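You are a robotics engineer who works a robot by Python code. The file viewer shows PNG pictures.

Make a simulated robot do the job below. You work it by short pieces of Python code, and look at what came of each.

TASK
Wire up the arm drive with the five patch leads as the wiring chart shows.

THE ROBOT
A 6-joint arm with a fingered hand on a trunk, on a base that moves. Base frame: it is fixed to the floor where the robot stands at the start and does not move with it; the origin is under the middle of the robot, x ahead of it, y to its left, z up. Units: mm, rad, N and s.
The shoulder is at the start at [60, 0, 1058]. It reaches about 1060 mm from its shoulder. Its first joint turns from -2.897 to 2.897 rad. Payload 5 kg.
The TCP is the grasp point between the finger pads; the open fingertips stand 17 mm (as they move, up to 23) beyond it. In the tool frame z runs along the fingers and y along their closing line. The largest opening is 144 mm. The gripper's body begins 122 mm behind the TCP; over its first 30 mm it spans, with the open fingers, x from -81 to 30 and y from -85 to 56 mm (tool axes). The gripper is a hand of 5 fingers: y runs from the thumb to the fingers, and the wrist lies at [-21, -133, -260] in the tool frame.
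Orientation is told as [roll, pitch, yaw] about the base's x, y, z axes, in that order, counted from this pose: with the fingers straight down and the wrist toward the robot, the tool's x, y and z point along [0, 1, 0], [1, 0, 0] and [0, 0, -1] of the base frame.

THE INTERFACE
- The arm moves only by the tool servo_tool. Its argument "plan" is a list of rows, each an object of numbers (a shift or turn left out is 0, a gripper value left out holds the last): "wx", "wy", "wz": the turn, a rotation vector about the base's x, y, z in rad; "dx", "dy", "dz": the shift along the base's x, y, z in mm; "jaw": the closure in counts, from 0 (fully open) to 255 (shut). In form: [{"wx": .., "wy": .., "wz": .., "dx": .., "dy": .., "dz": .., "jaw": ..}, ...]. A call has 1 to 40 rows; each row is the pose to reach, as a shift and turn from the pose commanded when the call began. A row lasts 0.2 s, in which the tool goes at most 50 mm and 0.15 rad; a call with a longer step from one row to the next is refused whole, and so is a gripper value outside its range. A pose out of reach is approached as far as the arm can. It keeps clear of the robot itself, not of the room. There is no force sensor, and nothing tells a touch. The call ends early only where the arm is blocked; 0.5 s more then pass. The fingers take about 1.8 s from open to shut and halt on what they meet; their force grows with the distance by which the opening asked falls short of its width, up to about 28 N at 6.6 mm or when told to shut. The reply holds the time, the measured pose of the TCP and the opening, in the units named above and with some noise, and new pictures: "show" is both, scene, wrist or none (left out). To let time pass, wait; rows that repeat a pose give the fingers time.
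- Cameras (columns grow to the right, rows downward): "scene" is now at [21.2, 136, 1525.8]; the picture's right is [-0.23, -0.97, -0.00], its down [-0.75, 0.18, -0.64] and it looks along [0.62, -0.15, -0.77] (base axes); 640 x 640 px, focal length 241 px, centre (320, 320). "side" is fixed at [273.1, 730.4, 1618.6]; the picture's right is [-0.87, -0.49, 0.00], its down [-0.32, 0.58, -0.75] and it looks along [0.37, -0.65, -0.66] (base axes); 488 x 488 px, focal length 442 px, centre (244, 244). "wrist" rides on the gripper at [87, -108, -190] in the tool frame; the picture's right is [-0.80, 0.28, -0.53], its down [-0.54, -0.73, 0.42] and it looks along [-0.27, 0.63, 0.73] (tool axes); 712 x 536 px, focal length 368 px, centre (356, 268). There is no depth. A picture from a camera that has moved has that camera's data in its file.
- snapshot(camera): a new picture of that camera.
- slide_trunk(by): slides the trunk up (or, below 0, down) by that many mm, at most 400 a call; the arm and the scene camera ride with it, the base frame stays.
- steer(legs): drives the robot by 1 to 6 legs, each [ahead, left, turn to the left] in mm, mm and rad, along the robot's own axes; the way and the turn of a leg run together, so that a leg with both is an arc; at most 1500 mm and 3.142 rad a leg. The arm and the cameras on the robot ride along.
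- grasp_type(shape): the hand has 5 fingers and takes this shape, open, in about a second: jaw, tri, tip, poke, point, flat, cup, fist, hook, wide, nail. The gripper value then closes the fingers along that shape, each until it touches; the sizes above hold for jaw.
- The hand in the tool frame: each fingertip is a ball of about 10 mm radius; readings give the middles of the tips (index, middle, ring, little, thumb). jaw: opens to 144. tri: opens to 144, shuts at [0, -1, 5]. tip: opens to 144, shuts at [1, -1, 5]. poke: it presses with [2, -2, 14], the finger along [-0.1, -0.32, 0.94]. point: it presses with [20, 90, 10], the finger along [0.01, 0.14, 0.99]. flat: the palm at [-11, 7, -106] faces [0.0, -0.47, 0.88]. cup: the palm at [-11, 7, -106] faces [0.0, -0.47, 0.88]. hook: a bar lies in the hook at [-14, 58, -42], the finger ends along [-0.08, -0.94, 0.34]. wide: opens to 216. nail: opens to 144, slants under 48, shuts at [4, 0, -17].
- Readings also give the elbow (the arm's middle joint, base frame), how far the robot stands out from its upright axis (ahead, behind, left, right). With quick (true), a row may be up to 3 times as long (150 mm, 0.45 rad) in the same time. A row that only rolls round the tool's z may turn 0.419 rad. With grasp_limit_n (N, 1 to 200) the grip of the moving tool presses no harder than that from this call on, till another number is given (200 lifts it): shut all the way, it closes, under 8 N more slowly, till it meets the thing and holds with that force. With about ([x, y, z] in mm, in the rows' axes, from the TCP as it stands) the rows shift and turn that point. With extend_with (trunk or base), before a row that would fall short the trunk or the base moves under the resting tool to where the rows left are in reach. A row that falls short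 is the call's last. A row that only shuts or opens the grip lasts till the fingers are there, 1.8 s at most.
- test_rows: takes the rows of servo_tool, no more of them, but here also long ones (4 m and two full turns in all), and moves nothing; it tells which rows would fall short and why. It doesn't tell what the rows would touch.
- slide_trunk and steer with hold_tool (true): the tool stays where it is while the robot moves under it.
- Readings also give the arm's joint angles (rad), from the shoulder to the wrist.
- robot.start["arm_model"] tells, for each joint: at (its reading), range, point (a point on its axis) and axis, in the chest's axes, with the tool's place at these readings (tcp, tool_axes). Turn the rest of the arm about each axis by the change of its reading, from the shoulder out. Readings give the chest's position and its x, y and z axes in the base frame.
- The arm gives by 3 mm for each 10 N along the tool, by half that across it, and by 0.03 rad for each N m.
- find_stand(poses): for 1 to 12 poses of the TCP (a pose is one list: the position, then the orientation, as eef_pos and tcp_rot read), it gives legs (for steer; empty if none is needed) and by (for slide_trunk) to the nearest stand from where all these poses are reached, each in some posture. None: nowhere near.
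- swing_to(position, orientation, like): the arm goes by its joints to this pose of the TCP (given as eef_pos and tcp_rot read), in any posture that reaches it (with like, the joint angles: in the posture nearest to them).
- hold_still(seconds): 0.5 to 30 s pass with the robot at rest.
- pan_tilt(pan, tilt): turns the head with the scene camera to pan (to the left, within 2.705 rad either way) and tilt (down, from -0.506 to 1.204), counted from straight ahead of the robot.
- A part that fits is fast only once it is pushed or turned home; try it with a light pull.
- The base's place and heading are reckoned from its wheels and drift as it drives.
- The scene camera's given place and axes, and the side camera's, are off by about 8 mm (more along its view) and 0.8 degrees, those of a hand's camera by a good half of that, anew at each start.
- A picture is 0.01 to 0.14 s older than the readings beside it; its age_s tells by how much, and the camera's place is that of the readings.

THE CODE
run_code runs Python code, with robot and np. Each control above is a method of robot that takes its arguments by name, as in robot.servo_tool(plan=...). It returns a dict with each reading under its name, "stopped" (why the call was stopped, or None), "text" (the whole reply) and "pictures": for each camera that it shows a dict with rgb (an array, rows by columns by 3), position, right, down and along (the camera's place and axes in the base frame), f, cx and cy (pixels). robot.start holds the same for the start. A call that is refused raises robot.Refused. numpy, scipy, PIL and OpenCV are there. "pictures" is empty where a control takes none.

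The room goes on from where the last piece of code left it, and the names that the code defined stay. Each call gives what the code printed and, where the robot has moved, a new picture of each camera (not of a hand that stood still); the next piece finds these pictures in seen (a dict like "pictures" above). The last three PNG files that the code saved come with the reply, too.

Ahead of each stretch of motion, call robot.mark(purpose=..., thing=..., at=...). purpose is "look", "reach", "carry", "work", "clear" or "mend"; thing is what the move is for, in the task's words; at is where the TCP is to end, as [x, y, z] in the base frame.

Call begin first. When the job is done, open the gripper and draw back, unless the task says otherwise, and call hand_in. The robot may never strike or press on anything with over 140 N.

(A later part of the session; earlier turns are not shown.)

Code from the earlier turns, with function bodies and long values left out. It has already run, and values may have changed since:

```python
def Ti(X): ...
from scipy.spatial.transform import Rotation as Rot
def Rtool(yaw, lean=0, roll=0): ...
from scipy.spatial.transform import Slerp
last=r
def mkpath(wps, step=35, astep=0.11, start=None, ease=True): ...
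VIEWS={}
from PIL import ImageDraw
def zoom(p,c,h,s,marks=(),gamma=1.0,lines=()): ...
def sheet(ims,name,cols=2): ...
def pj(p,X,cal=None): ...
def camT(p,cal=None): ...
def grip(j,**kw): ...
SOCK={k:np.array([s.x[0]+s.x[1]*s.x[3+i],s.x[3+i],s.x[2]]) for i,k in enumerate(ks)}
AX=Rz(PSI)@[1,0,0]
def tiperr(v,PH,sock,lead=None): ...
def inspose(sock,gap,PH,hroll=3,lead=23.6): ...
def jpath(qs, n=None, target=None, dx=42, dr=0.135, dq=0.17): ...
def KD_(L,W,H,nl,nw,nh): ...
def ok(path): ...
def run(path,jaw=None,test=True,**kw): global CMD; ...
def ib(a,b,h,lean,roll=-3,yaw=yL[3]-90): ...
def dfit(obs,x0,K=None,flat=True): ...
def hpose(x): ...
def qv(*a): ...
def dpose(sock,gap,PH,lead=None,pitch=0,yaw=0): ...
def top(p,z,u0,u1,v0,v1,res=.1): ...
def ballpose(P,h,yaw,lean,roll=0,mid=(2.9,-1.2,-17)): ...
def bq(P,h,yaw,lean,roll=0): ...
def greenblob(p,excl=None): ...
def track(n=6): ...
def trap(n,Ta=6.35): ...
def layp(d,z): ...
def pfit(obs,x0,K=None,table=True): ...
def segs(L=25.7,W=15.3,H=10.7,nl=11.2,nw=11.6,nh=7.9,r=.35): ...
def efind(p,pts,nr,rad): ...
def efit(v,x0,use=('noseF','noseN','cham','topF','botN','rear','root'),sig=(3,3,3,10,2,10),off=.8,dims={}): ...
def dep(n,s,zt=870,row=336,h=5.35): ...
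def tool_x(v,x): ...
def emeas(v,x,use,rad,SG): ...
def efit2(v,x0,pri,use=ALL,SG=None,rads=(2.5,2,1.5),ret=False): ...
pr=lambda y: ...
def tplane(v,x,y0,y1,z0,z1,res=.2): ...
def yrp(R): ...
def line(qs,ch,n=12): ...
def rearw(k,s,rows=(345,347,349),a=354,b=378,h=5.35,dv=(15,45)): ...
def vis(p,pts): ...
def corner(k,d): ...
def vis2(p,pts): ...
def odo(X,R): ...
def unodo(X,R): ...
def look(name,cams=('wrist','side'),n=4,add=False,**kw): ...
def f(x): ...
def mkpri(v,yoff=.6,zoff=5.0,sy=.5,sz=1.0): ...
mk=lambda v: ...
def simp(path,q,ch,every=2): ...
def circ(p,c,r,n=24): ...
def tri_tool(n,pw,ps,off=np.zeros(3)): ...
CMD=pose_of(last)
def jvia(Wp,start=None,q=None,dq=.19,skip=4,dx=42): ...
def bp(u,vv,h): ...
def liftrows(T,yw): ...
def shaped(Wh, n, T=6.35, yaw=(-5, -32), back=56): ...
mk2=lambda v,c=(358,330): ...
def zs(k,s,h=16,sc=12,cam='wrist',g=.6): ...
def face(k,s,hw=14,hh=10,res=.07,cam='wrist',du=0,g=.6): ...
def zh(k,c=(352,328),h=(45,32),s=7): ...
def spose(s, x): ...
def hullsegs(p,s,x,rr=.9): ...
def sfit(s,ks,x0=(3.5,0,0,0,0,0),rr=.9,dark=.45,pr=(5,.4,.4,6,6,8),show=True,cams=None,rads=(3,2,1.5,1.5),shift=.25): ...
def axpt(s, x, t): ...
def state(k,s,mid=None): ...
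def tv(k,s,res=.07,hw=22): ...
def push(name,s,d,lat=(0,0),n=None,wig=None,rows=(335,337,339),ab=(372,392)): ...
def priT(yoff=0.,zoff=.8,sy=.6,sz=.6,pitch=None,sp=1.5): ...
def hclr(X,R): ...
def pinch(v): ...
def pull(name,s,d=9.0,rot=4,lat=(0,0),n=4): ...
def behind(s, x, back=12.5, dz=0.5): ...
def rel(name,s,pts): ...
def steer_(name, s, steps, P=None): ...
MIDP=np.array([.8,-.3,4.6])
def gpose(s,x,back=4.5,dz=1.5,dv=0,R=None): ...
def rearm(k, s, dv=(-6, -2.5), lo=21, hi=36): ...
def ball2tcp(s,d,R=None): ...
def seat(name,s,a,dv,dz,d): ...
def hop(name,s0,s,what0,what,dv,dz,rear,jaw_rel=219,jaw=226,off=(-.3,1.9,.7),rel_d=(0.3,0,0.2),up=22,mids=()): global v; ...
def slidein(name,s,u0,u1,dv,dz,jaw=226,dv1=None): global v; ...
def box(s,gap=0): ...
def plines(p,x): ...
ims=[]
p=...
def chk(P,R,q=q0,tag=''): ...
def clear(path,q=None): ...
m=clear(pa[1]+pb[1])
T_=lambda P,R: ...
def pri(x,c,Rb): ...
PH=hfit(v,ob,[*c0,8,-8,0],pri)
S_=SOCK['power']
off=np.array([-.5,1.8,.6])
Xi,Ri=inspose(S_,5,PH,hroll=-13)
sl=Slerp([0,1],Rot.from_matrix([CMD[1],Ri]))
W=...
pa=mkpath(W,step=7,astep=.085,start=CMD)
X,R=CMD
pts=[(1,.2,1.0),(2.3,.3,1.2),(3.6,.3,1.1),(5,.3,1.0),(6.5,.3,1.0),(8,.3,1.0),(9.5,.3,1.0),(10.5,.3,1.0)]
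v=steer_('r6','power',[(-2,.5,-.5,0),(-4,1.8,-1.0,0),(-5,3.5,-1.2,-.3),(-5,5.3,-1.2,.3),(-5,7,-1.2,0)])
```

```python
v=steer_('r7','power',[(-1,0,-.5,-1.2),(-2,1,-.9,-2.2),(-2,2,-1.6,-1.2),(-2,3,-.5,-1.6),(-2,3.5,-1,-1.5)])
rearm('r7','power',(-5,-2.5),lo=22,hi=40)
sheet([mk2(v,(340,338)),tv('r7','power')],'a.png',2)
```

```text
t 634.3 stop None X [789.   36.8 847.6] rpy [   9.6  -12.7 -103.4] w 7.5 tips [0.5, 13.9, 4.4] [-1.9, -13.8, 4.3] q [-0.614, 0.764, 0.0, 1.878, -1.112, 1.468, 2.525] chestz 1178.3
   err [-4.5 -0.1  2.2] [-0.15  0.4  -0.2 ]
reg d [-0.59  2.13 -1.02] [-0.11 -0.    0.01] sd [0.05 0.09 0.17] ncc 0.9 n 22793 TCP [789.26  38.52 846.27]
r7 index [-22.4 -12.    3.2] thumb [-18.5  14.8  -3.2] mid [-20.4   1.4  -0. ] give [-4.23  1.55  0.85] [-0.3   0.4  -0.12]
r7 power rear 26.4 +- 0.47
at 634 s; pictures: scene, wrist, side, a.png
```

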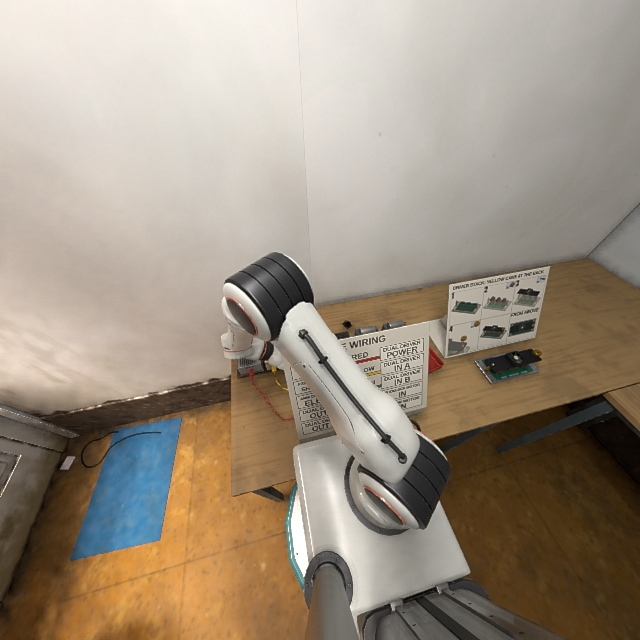

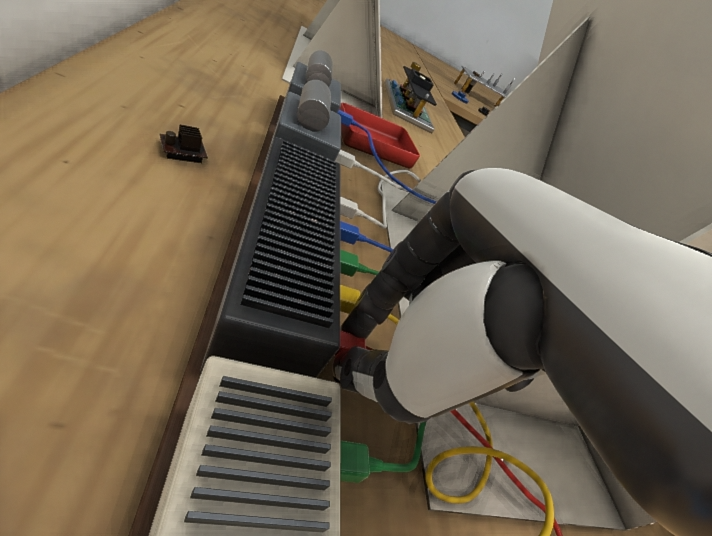

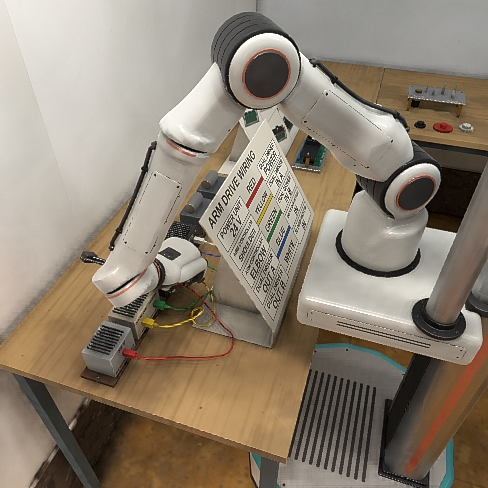

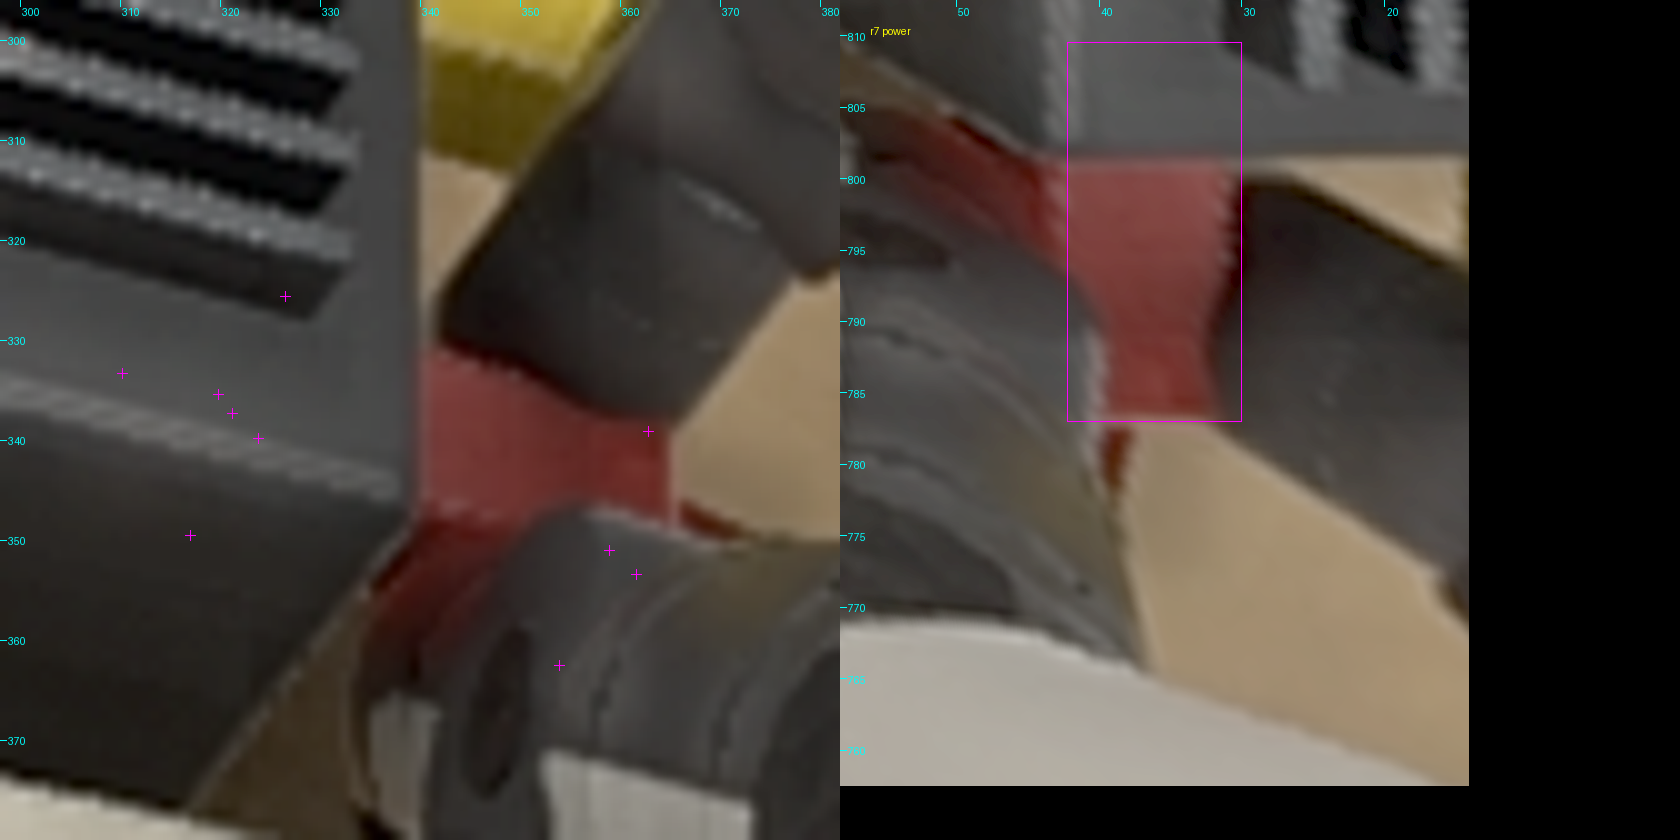

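```python
v=rel('r8','power',[(.8,-.7,.3),(1.7,-1.5,.8),(2.2,-1.0,0),(2.2,-1.2,.5)])
rearm('r8','power',(-3.5,-1),lo=22,hi=34);rearm('r7','power',(-3,-.5),lo=22,hi=34)
sheet([tv('r7','power'),tv('r8','power')],'a.png',2)
```

```text
t 635.5 stop None X [789.5  36.5 848.1] rpy [   9.5  -12.7 -103.4] w 7.5 tips [0.5, 13.9, 4.4] [-2.5, -13.1, 2.6] q [-0.613, 0.764, 0.0, 1.874, -1.112, 1.47, 2.52] chestz 1178.3
   err [-6.2  0.7  2.2] [-0.14  0.46 -0.22]
reg d [ 0.07  0.99 -1.5 ] [-0.16  0.01 -0.  ] sd [0.05 0.1  0.17] ncc 0.89 n 22833 TCP [789.96  38.05 846.47]
r8 index [-21.7 -12.5   3.4] thumb [-18.7  14.2  -1.3] mid [-20.2   0.8   1. ] give [-5.73  2.26  0.55] [-0.28  0.47 -0.12]
r8 power rear 25.94 +- 0.06
r7 power rear 26.03 +- 0.05
at 635 s; pictures: scene, wrist, side, a.png
```

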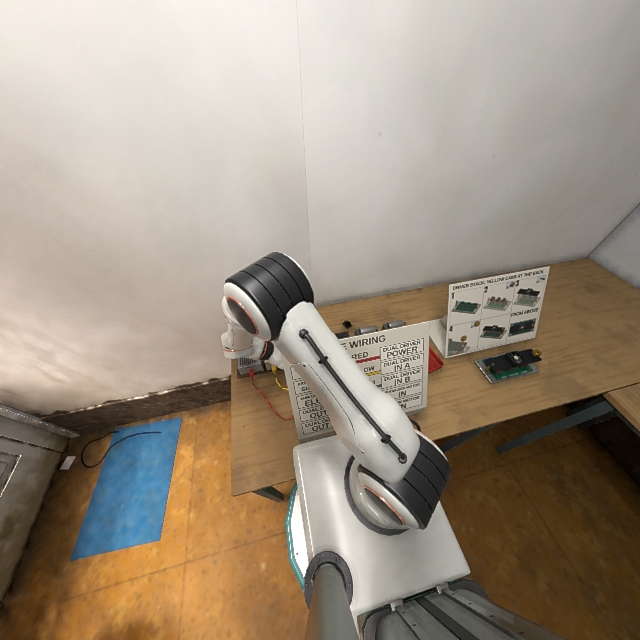

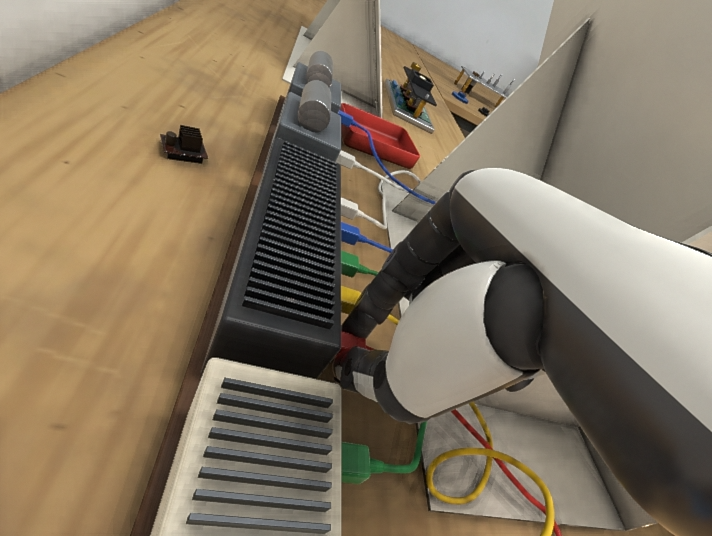

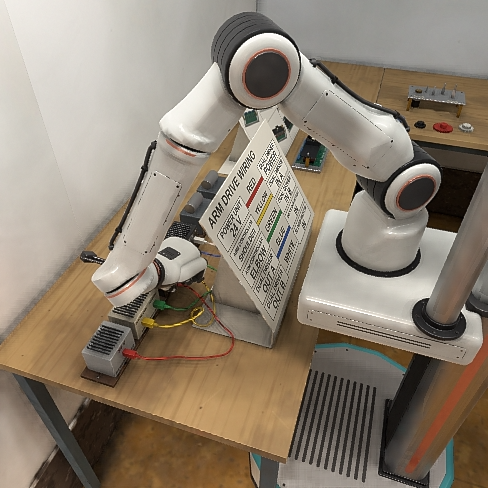

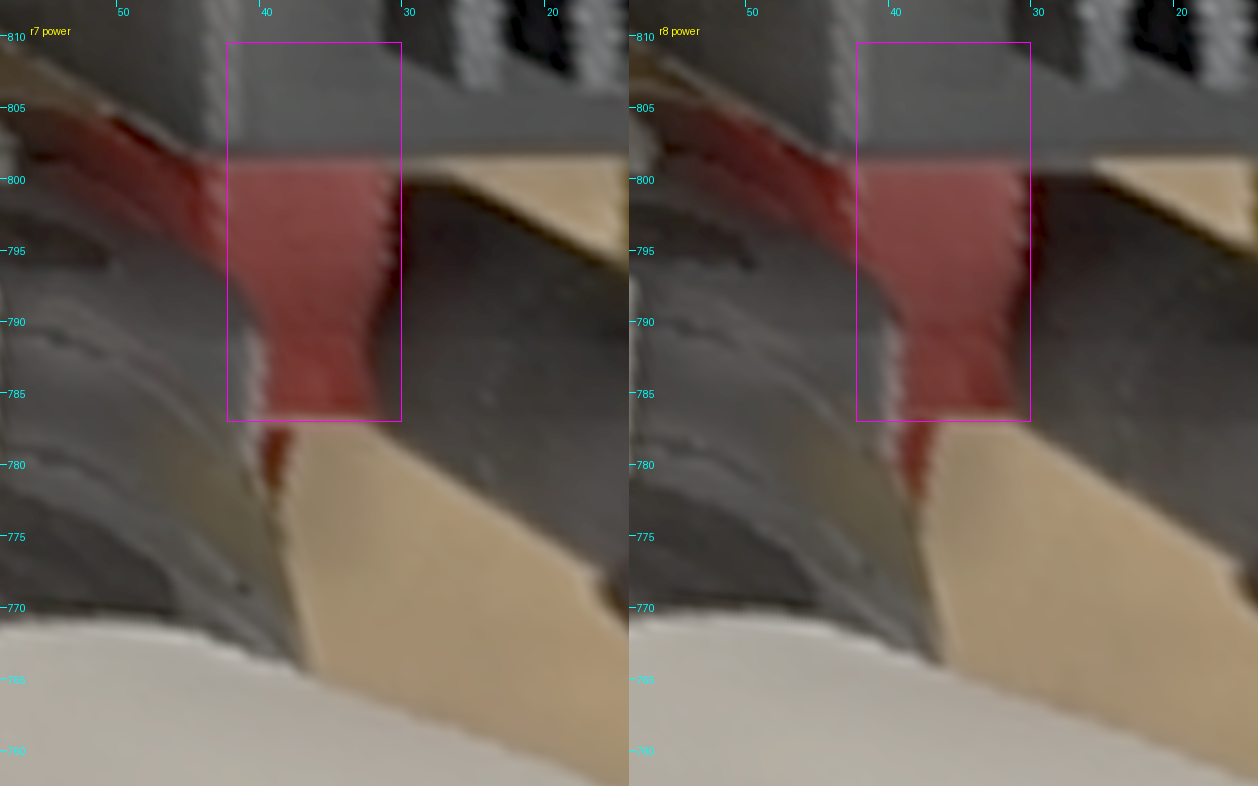

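```python
v=pull('r9','power',8.2,3,(-1,0))
rearm('r9','power',(-3,-.5),lo=22,hi=34)
sheet([tv('r8','power'),tv('r9','power')],'a.png',2)
```

```text
t 636.8 stop None X [785.9  35.9 846.8] rpy [   9.6  -12.4 -100.3] w 7.7 tips [7.6, 13.1, 5.8] [1.1, -13.9, 4.1] q [-0.627, 0.738, 0.0, 1.929, -1.131, 1.422, 2.543] chestz 1177.3
   err [-1.5  1.2  0.9] [ 0.05  0.36 -0.05]
reg d [-0.06  0.95 -0.42] [-0.11 -0.02 -0.01] sd [0.05 0.1  0.18] ncc 0.89 n 22837 TCP [784.79  37.24 846.65]
r9 index [-18.8 -13.9   3.2] thumb [-20.7  13.3  -2.1] mid [-19.8  -0.3   0.5] give [-2.65  2.49  0.73] [-0.07  0.37 -0.03]
r9 power rear 26.39 +- 0.49
at 637 s; pictures: scene, wrist, side, a.png
```

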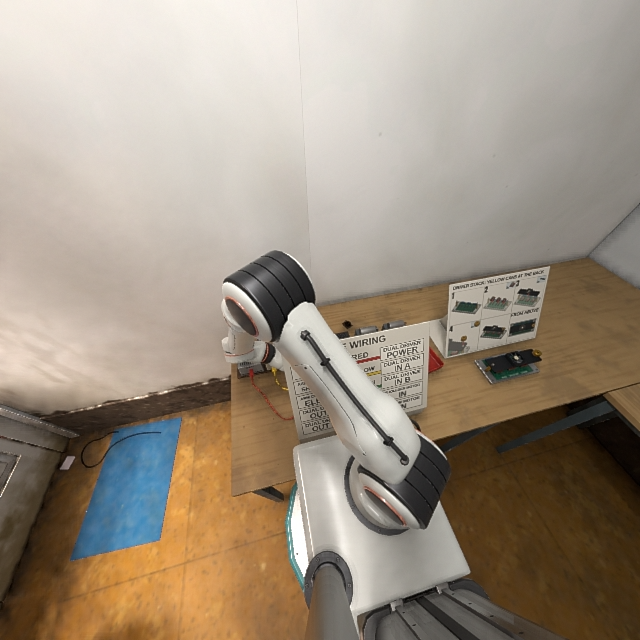

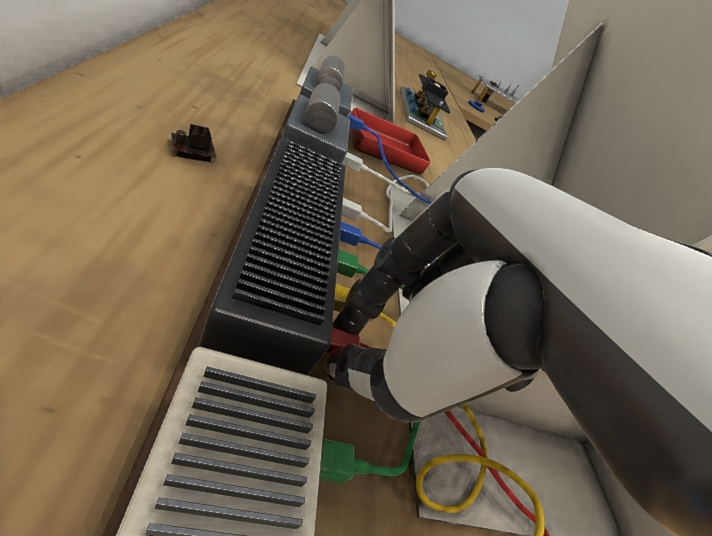

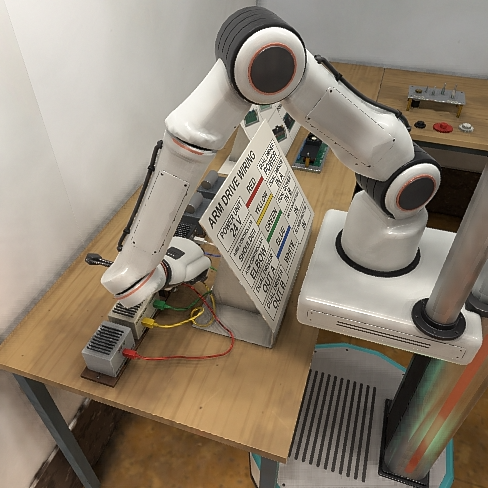

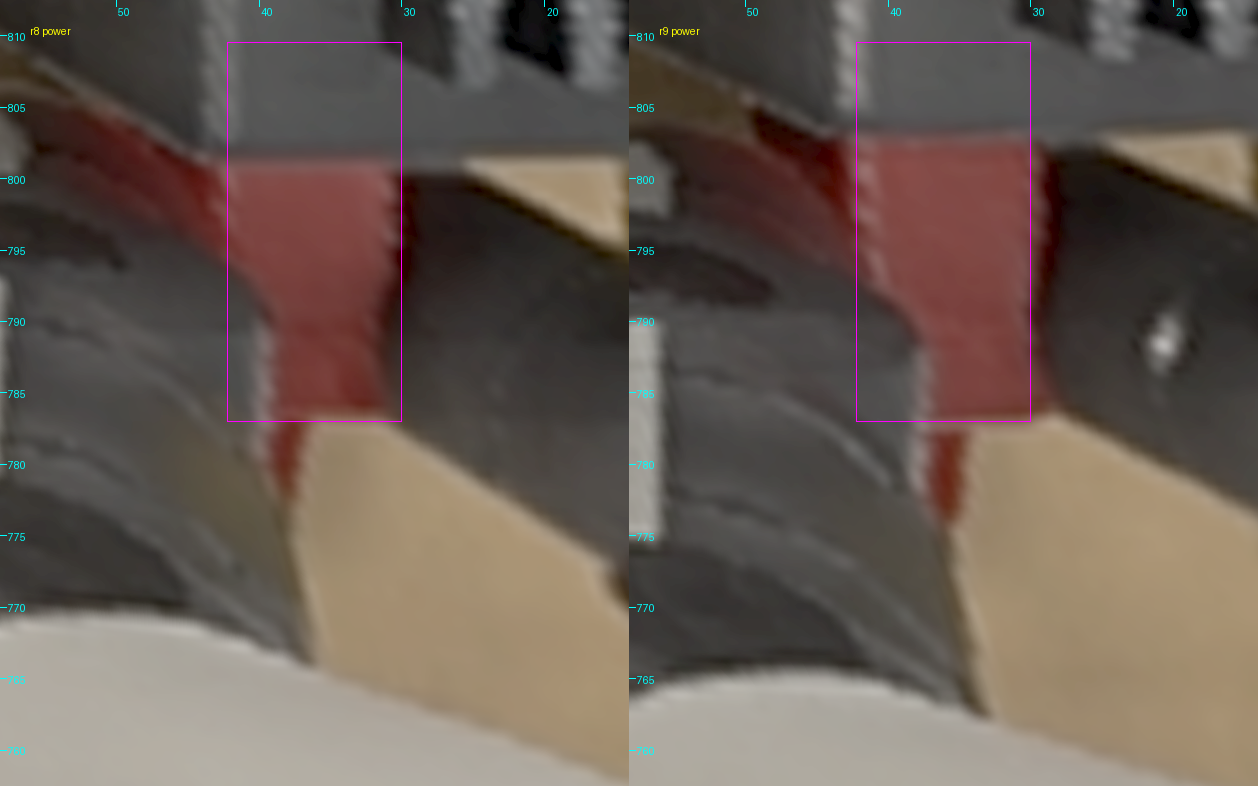

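```python
v2=look('r10',('wrist','side'),n=6);state('r10','power');print(last['fingertips'])
sheet([zoom(VIEWS['r8']['wrist'],(400,290),(100,120),3,gamma=.6),zoom(v2['wrist'],(400,290),(100,120),3,gamma=.6),zoom(v2['side'],(185,275),(50,60),6,gamma=.8)],'a.png',3)
print(VIEWS['r8']['r']['fingertips']);print(hclr(*v2['tp']))
```

```text
reg d [-0.06  0.94 -0.42] [-0.11 -0.01 -0.01] sd [0.05 0.1  0.18] ncc 0.89 n 22858 TCP [784.79  37.23 846.65]
r10 index [-18.8 -13.9   3.2] thumb [-20.7  13.3  -2.1] mid [-19.8  -0.3   0.5] give [-2.65  2.48  0.73] [-0.07  0.38 -0.03]
[[7.6, 13.1, 5.8], [-12.2, -4.1, -82.9], [-35.7, -6.3, -93.4], [-51.2, -8.1, -100.0], [1.1, -13.9, 4.1]]
[[0.5, 13.9, 4.4], [-12.2, -4.1, -82.9], [-35.7, -6.3, -93.4], [-51.2, -8.1, -100.0], [-2.5, -13.1, 2.6]]
38
at 637 s; pictures: a.png
```

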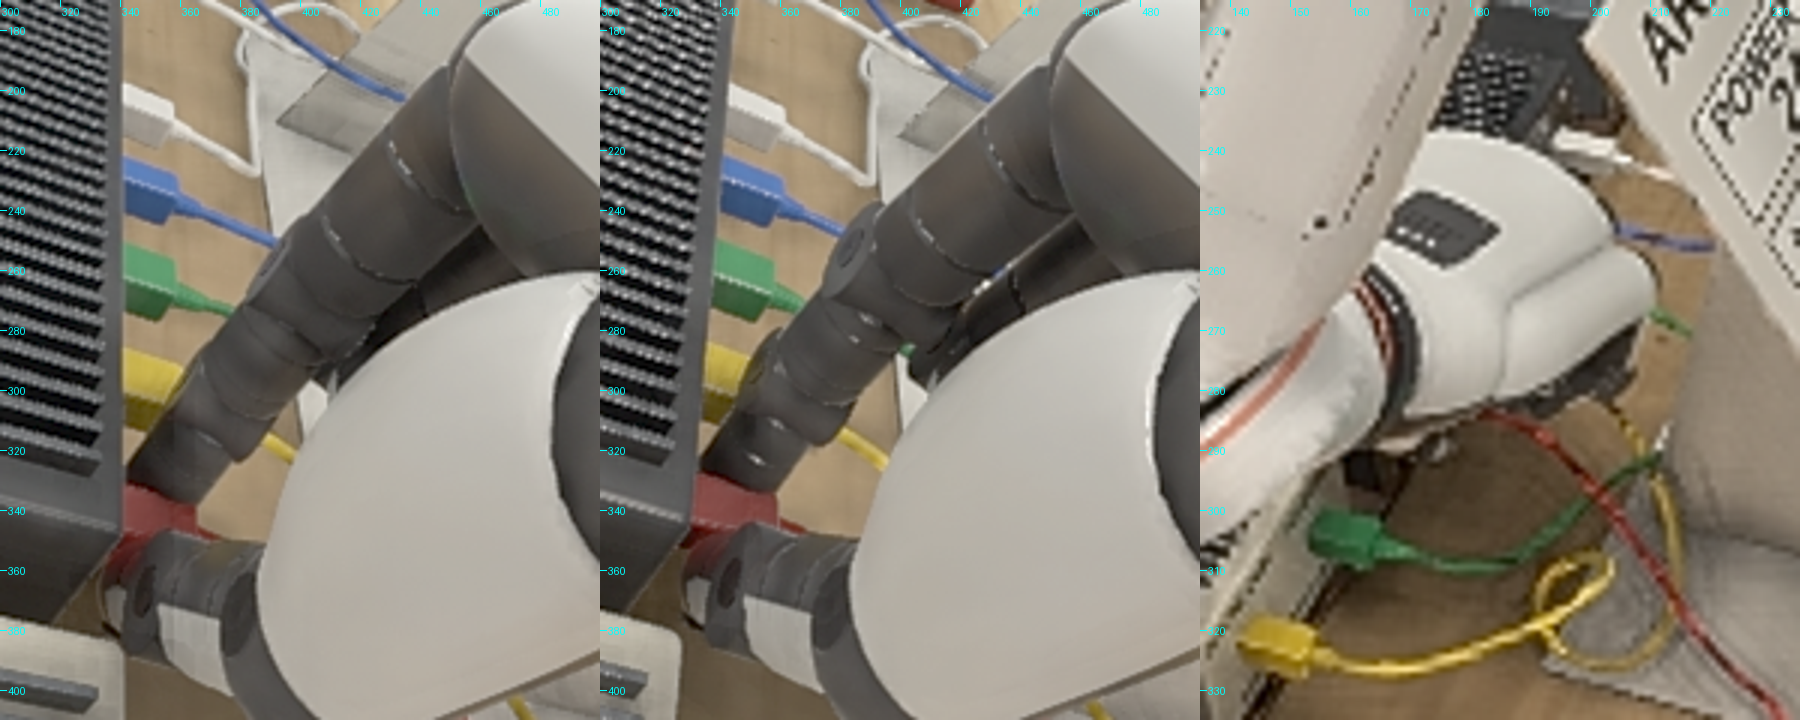

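```python
X,R=CMD
run((CMD,[(X+AX*.8+[0,.5,0],R),(X+AX*1.3+[0,.8,0],R)]),jaw=255,grasp_limit_n=12,test=False)
v=look('r11',('wrist',),n=6);state('r11','power');print(last['fingertips'])
rearm('r11','power',(-4,-1.5),lo=22,hi=34)
sheet([tv('r9','power'),tv('r11','power')],'a.png',2)
```

```text
t 637.8 stop None X [788.5  36.9 847.4] rpy [   9.6  -12.4 -100. ] w 8.7 tips [0.9, 12.8, 5.1] [-0.1, -15.6, 3.9] q [-0.625, 0.742, 0.0, 1.922, -1.133, 1.422, 2.541] chestz 1177.3
   err [-0.2  1.4  1.5] [0.1  0.29 0.19]
reg d [-0.36  1.13 -0.47] [-0.14 -0.01 -0.01] sd [0.05 0.09 0.17] ncc 0.89 n 23594 TCP [787.59  37.98 846.35]
r11 index [-22.6 -11.8   2.4] thumb [-18.8  15.9  -2.8] mid [-20.7   2.   -0.2] give [-1.14  2.42  0.43] [-0.05  0.33  0.16]
[[0.9, 12.8, 5.1], [-11.8, -2.8, -84.4], [-34.3, -6.3, -92.6], [-51.2, -8.1, -100.0], [-0.1, -15.6, 3.9]]
r11 power rear 26.4 +- 0.46
at 638 s; pictures: scene, wrist, side, a.png
```

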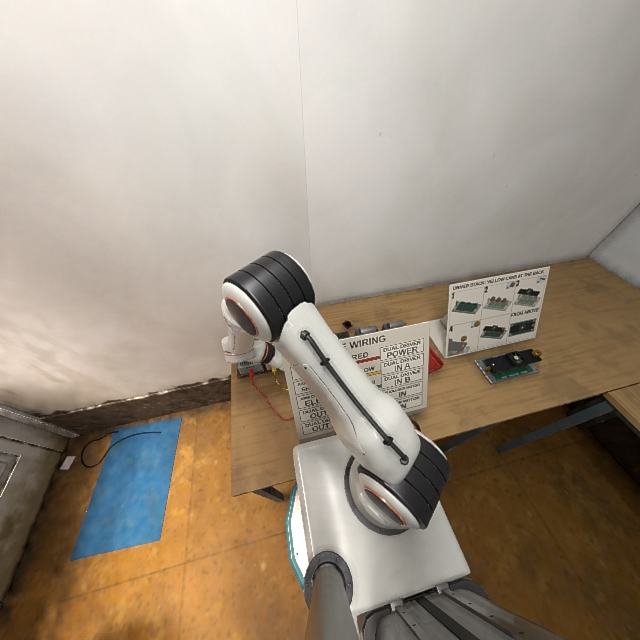

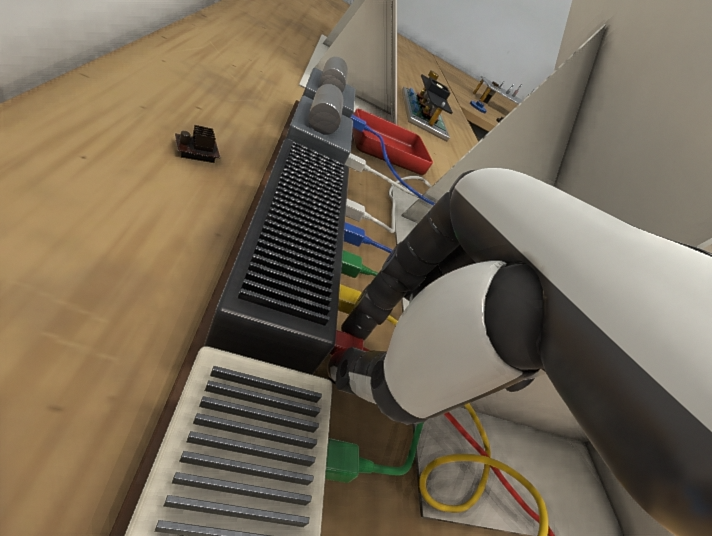

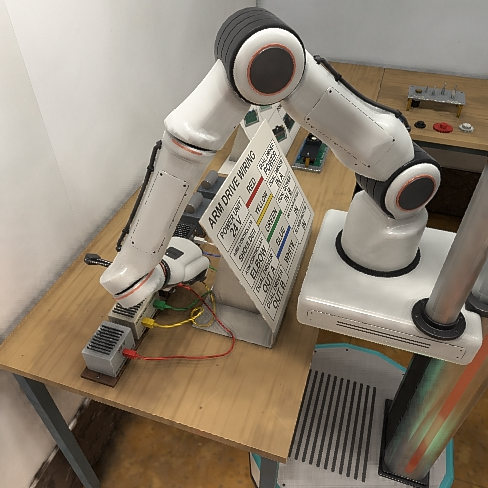

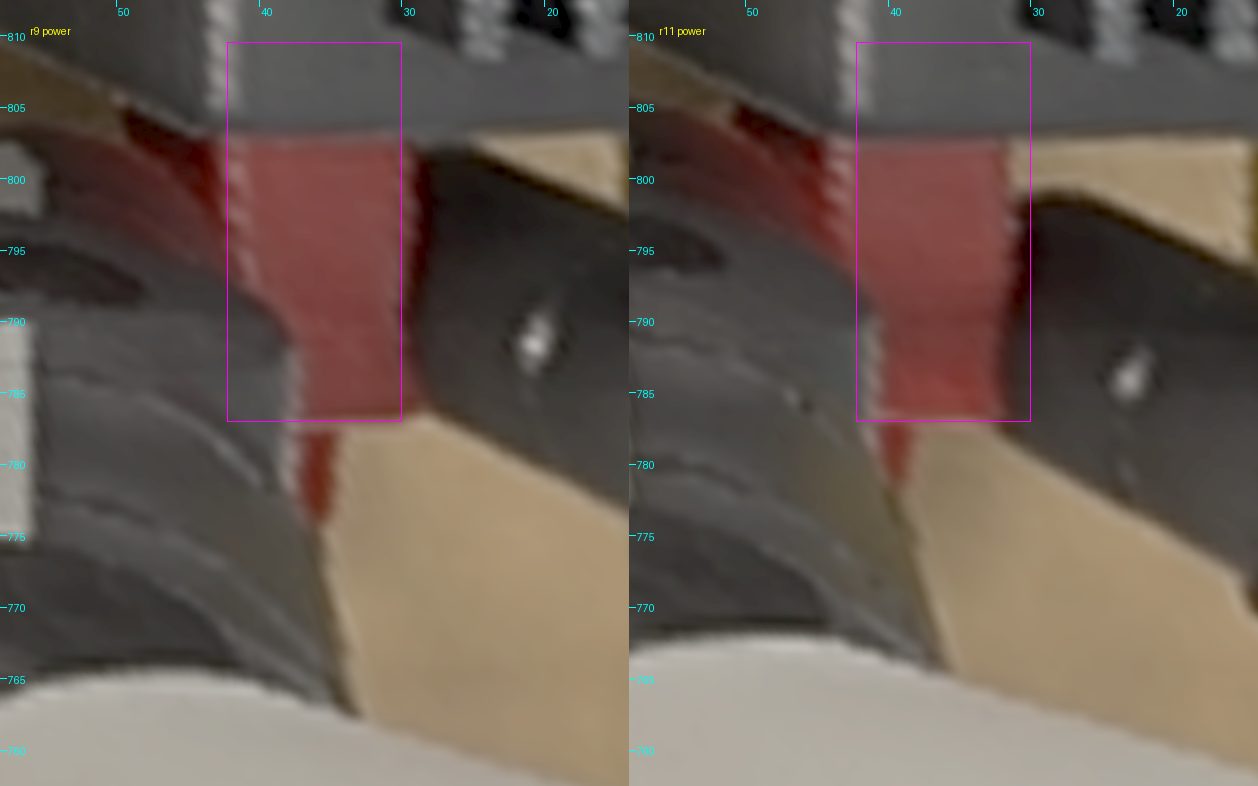

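```python
v=rel('r12','power',[(-1.1,-.7,.2),(-2.2,-1.3,.4)])
rearm('r12','power',(-3,-.5),lo=22,hi=34)
sheet([tv('r11','power'),tv('r12','power')],'a.png',2)
```

```text
t 638.4 stop None X [787.   35.6 847.5] rpy [  9.7 -12.3 -99.9] w 8.5 tips [2.0, 13.2, 5.2] [0.0, -15.8, 4.6] q [-0.627, 0.737, 0.0, 1.929, -1.133, 1.421, 2.543] chestz 1177.3
   err [0.5 1.3 1.2] [0.14 0.23 0.32]
reg d [ 0.63  1.86 -0.52] [-0.13 -0.05 -0.09] sd [0.05 0.1  0.18] ncc 0.89 n 23457 TCP [787.21  37.52 846.65]
r12 index [-21.9 -12.8   2.8] thumb [-19.   15.5  -3.2] mid [-20.5   1.3  -0.2] give [0.67 3.29 0.33] [-0.04  0.27  0.18]
r12 power rear 26.19 +- 0.06
at 638 s; pictures: scene, wrist, side, a.png
```

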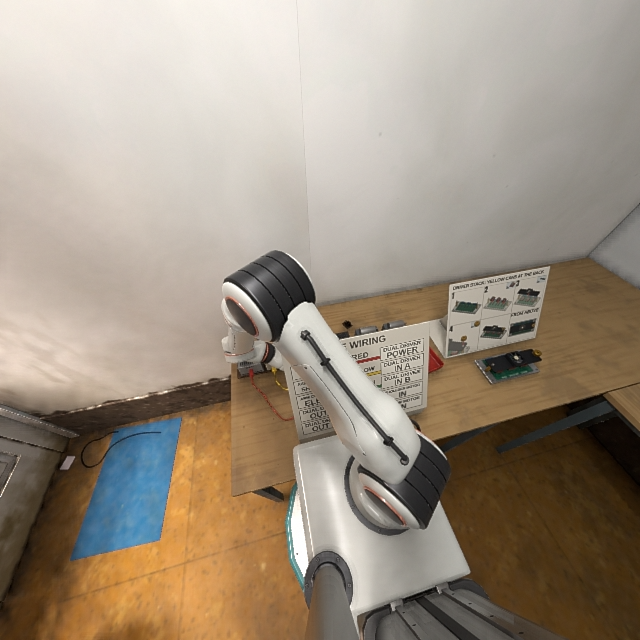

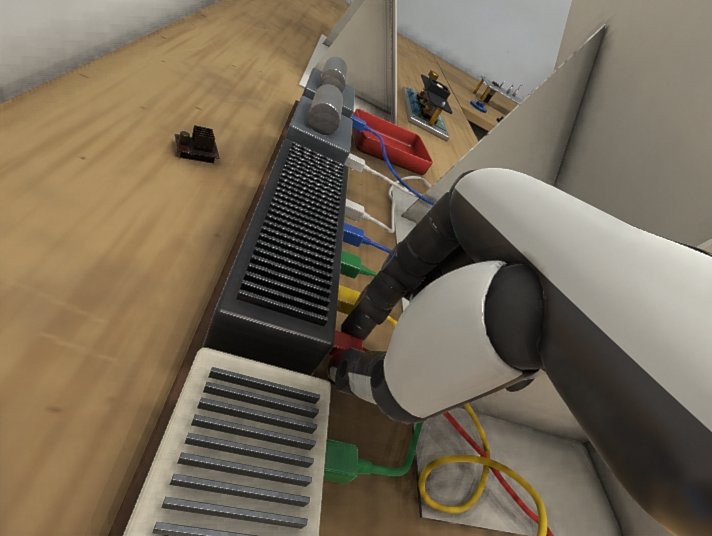

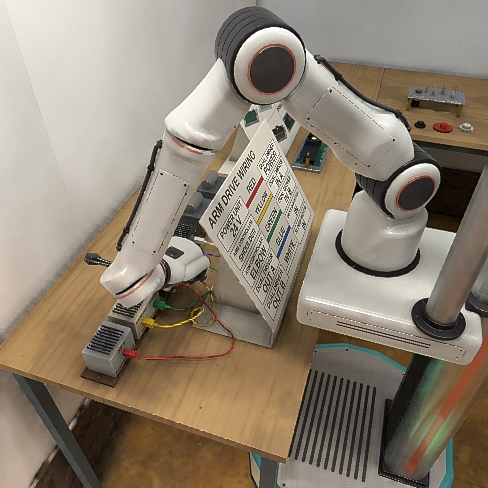

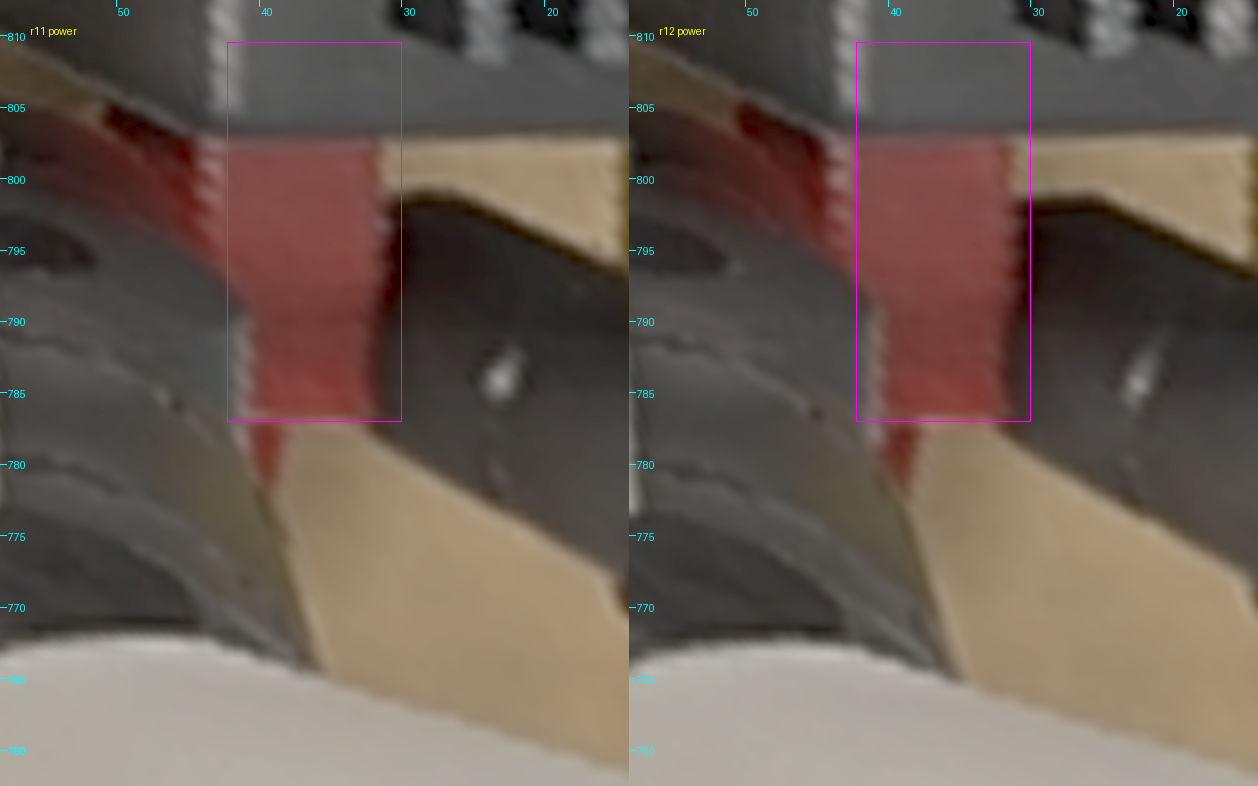

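```python
X,R=CMD;X=X+[.5,1.2,0]
Rv_=Rtool(-70,-1,-18);sl=Slerp([0,1],Rot.from_matrix([R,Rv_]))
Pv=np.array([767,66,894.])
W=[(X-R[:,2]*9+[-4,0,0],R),(X-R[:,2]*24+[-9,1,0],sl([.15]).as_matrix()[0]),(Pv-Rv_@MIDP-off,Rv_)]
pa=mkpath(W,step=11,astep=.1,start=(X,R));m=clear(pa[1]);assert m[:,0].min()>=62 and m[:,2].min()>18
robot.mark(purpose='clear',thing='red lead plug in DRIVER POWER',at=list(map(float,Ti(pa[1][-1][0]))))
run((CMD,[(X,R)]*3+pa[1]),jaw=224,test=False)
v=look('s1',('wrist','side'),n=8);p=v['wrist'];print(camT(p)[0].round(0))
ims=[]
for s in ('shoulder','elbow','power','inA','inB','outA'):
    c=SOCK[s]-AX*11;sc=p['f']/((c-camT(p)[0])@camT(p)[1][:,2]);h=int(26*sc)
    ims.append(zoom(p,pj(p,c),h,300/h,gamma=.7))
sheet(ims,'a.png',3)
```

```text
clear [105  84  14 592] 8
Traceback (most recent call last):
  File "code464", line 5, in <module>
    pa=mkpath(W,step=11,astep=.1,start=(X,R));m=clear(pa[1]);assert m[:,0].min()>=62 and m[:,2].min()>18
                                                                    ^^^^^^^^^^^^^^^^^^^^^^^^^^^^^^^^^^^^
AssertionError
at 638 s; pictures: none, as the robot has not moved
```

```python
X,R=CMD;X=X+[.5,1.2,0]
Pv=np.array([770,70,894.]);Rv_=Rtool(-71,-2,-18)
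W=[(X+[-5,2,8],Rtool(-99,8,-13)),(X+[-9,6,24],Rtool(-94,3,-14)),(Pv-Rv_@MIDP-off,Rv_)]
pa=mkpath(W,step=11,astep=.1,start=(X,R));m=clear(pa[1]);print(m.T);assert m[:,0].min()>=62 and m[:,2].min()>18
robot.mark(purpose='clear',thing='red lead plug in DRIVER POWER',at=list(map(float,Ti(pa[1][-1][0]))))
run((CMD,[(X,R)]*3+pa[1]),jaw=224,test=False)
v=look('s1',('wrist','side'),n=8);p=v['wrist'];print(camT(p)[0].round(0))
ims=[]
for s in ('shoulder','elbow','power','inA','inB','outA'):
    c=SOCK[s]-AX*11;sc=p['f']/((c-camT(p)[0])@camT(p)[1][:,2]);h=int(26*sc)
    ims.append(zoom(p,pj(p,c),h,300/h,gamma=.7))
sheet(ims,'a.png',3)
```

```text
clear [107  92  20 592] 8
[[107 111 115 118 123 128 132 137]
 [127 125 121 112 103  97  94  92]
 [ 36  33  33  30  28  25  22  20]
 [592 594 596 600 607 613 619 624]]
t 640.8 stop None X [768.8  68.8 898.2] rpy [ -2.2 -18.2 -70.3] w 18.2 tips [0.9, 17.8, 6.0] [-0.2, -20.4, 4.6] q [-0.77, 0.597, 0.0, 2.051, -1.309, 1.47, 2.21] chestz 1177.3
   err [-0.7 -0.3  0.3] [-0.19  0.01  0.03]
reg d [-0.33  1.09 -0.75] [ 0.03  0.06 -0.29] sd [0.07 0.13 0.18] ncc 0.9 n 22067 TCP [768.4   70.29 897.55]
[ 806.  261. 1047.]
at 641 s; pictures: scene, wrist, side, a.png
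```

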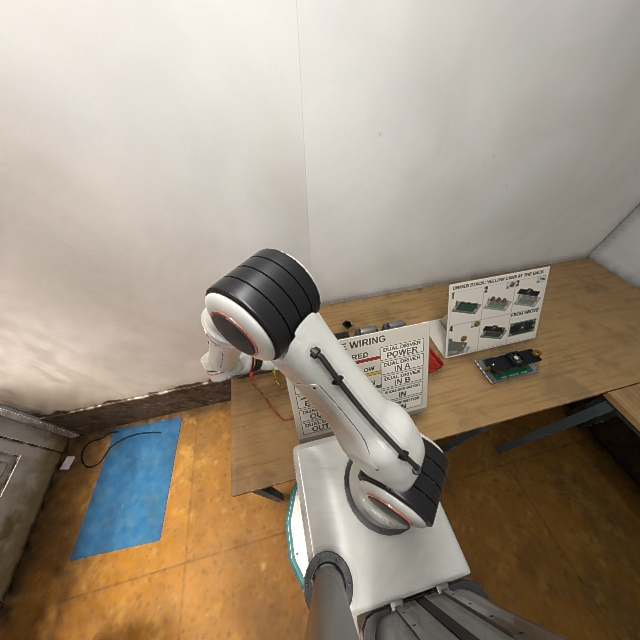

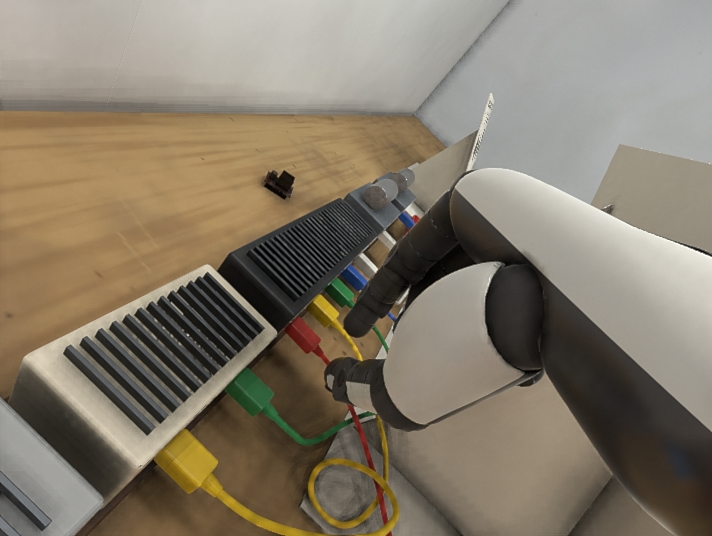

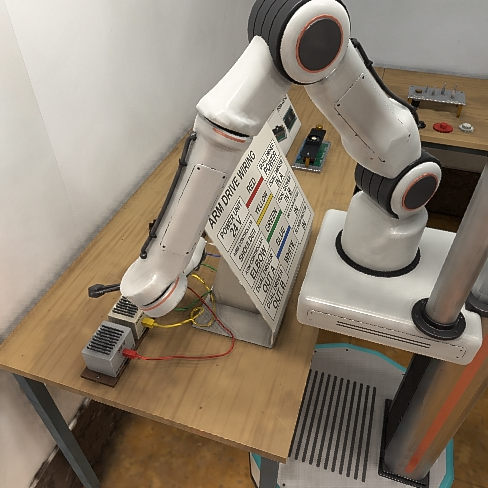

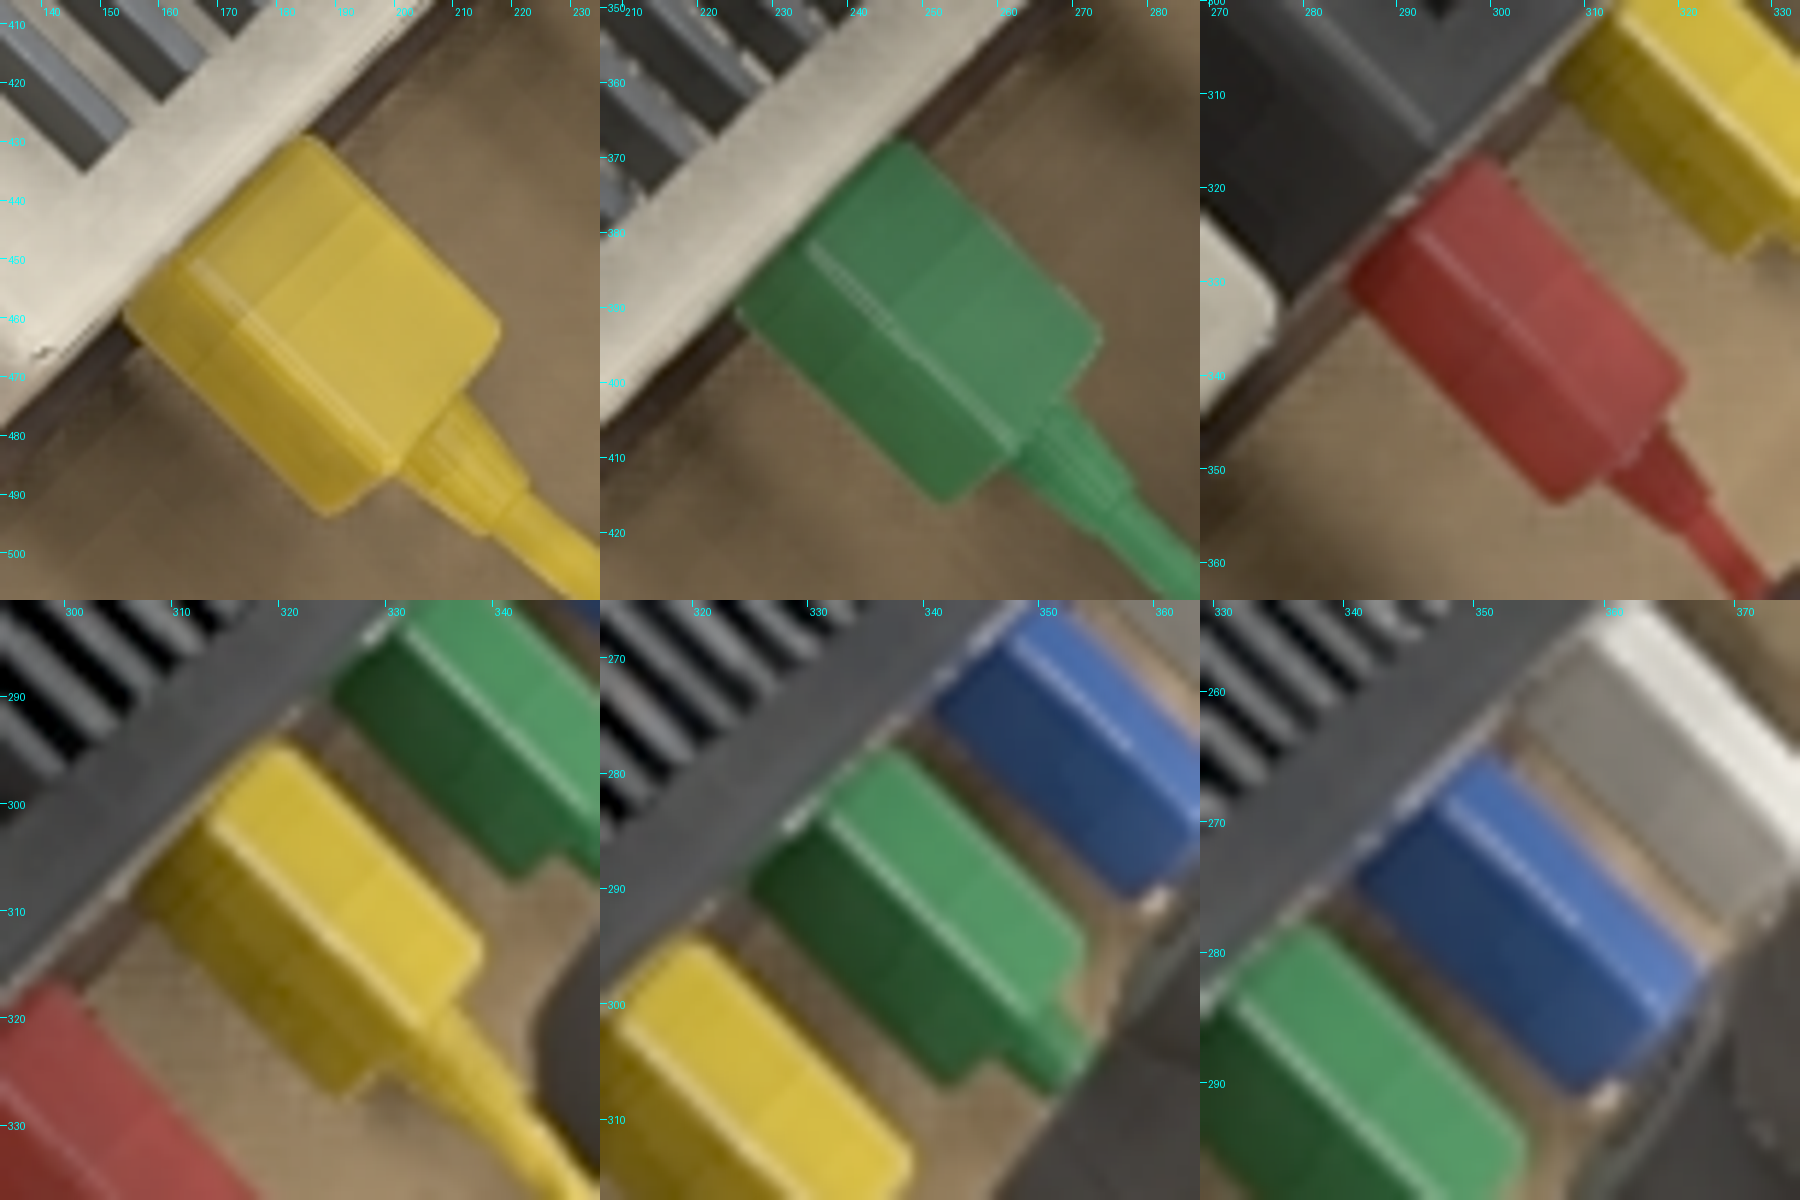

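```python
v=look('s2',('wrist',),n=20);p=v['wrist']
ims=[]
for s in ('power','inB','outA','outB','m1','m2'):
    im=top(p,842,SOCK[s][0]-34,SOCK[s][0]+10,SOCK[s][1]-26,SOCK[s][1]+26,res=.085);ImageDraw.Draw(im).text((30,25),s,fill=(255,255,0));ims.append(im)
sheet(ims,'a.png',3)
zoom(p,(385,240),45,11,gamma=.75).save('b.png')
```

```text
reg d [-0.33  1.11 -0.73] [ 0.03  0.06 -0.29] sd [0.07 0.13 0.18] ncc 0.9 n 22149 TCP [768.4   70.3  897.57]
at 641 s; pictures: a.png, b.png
```

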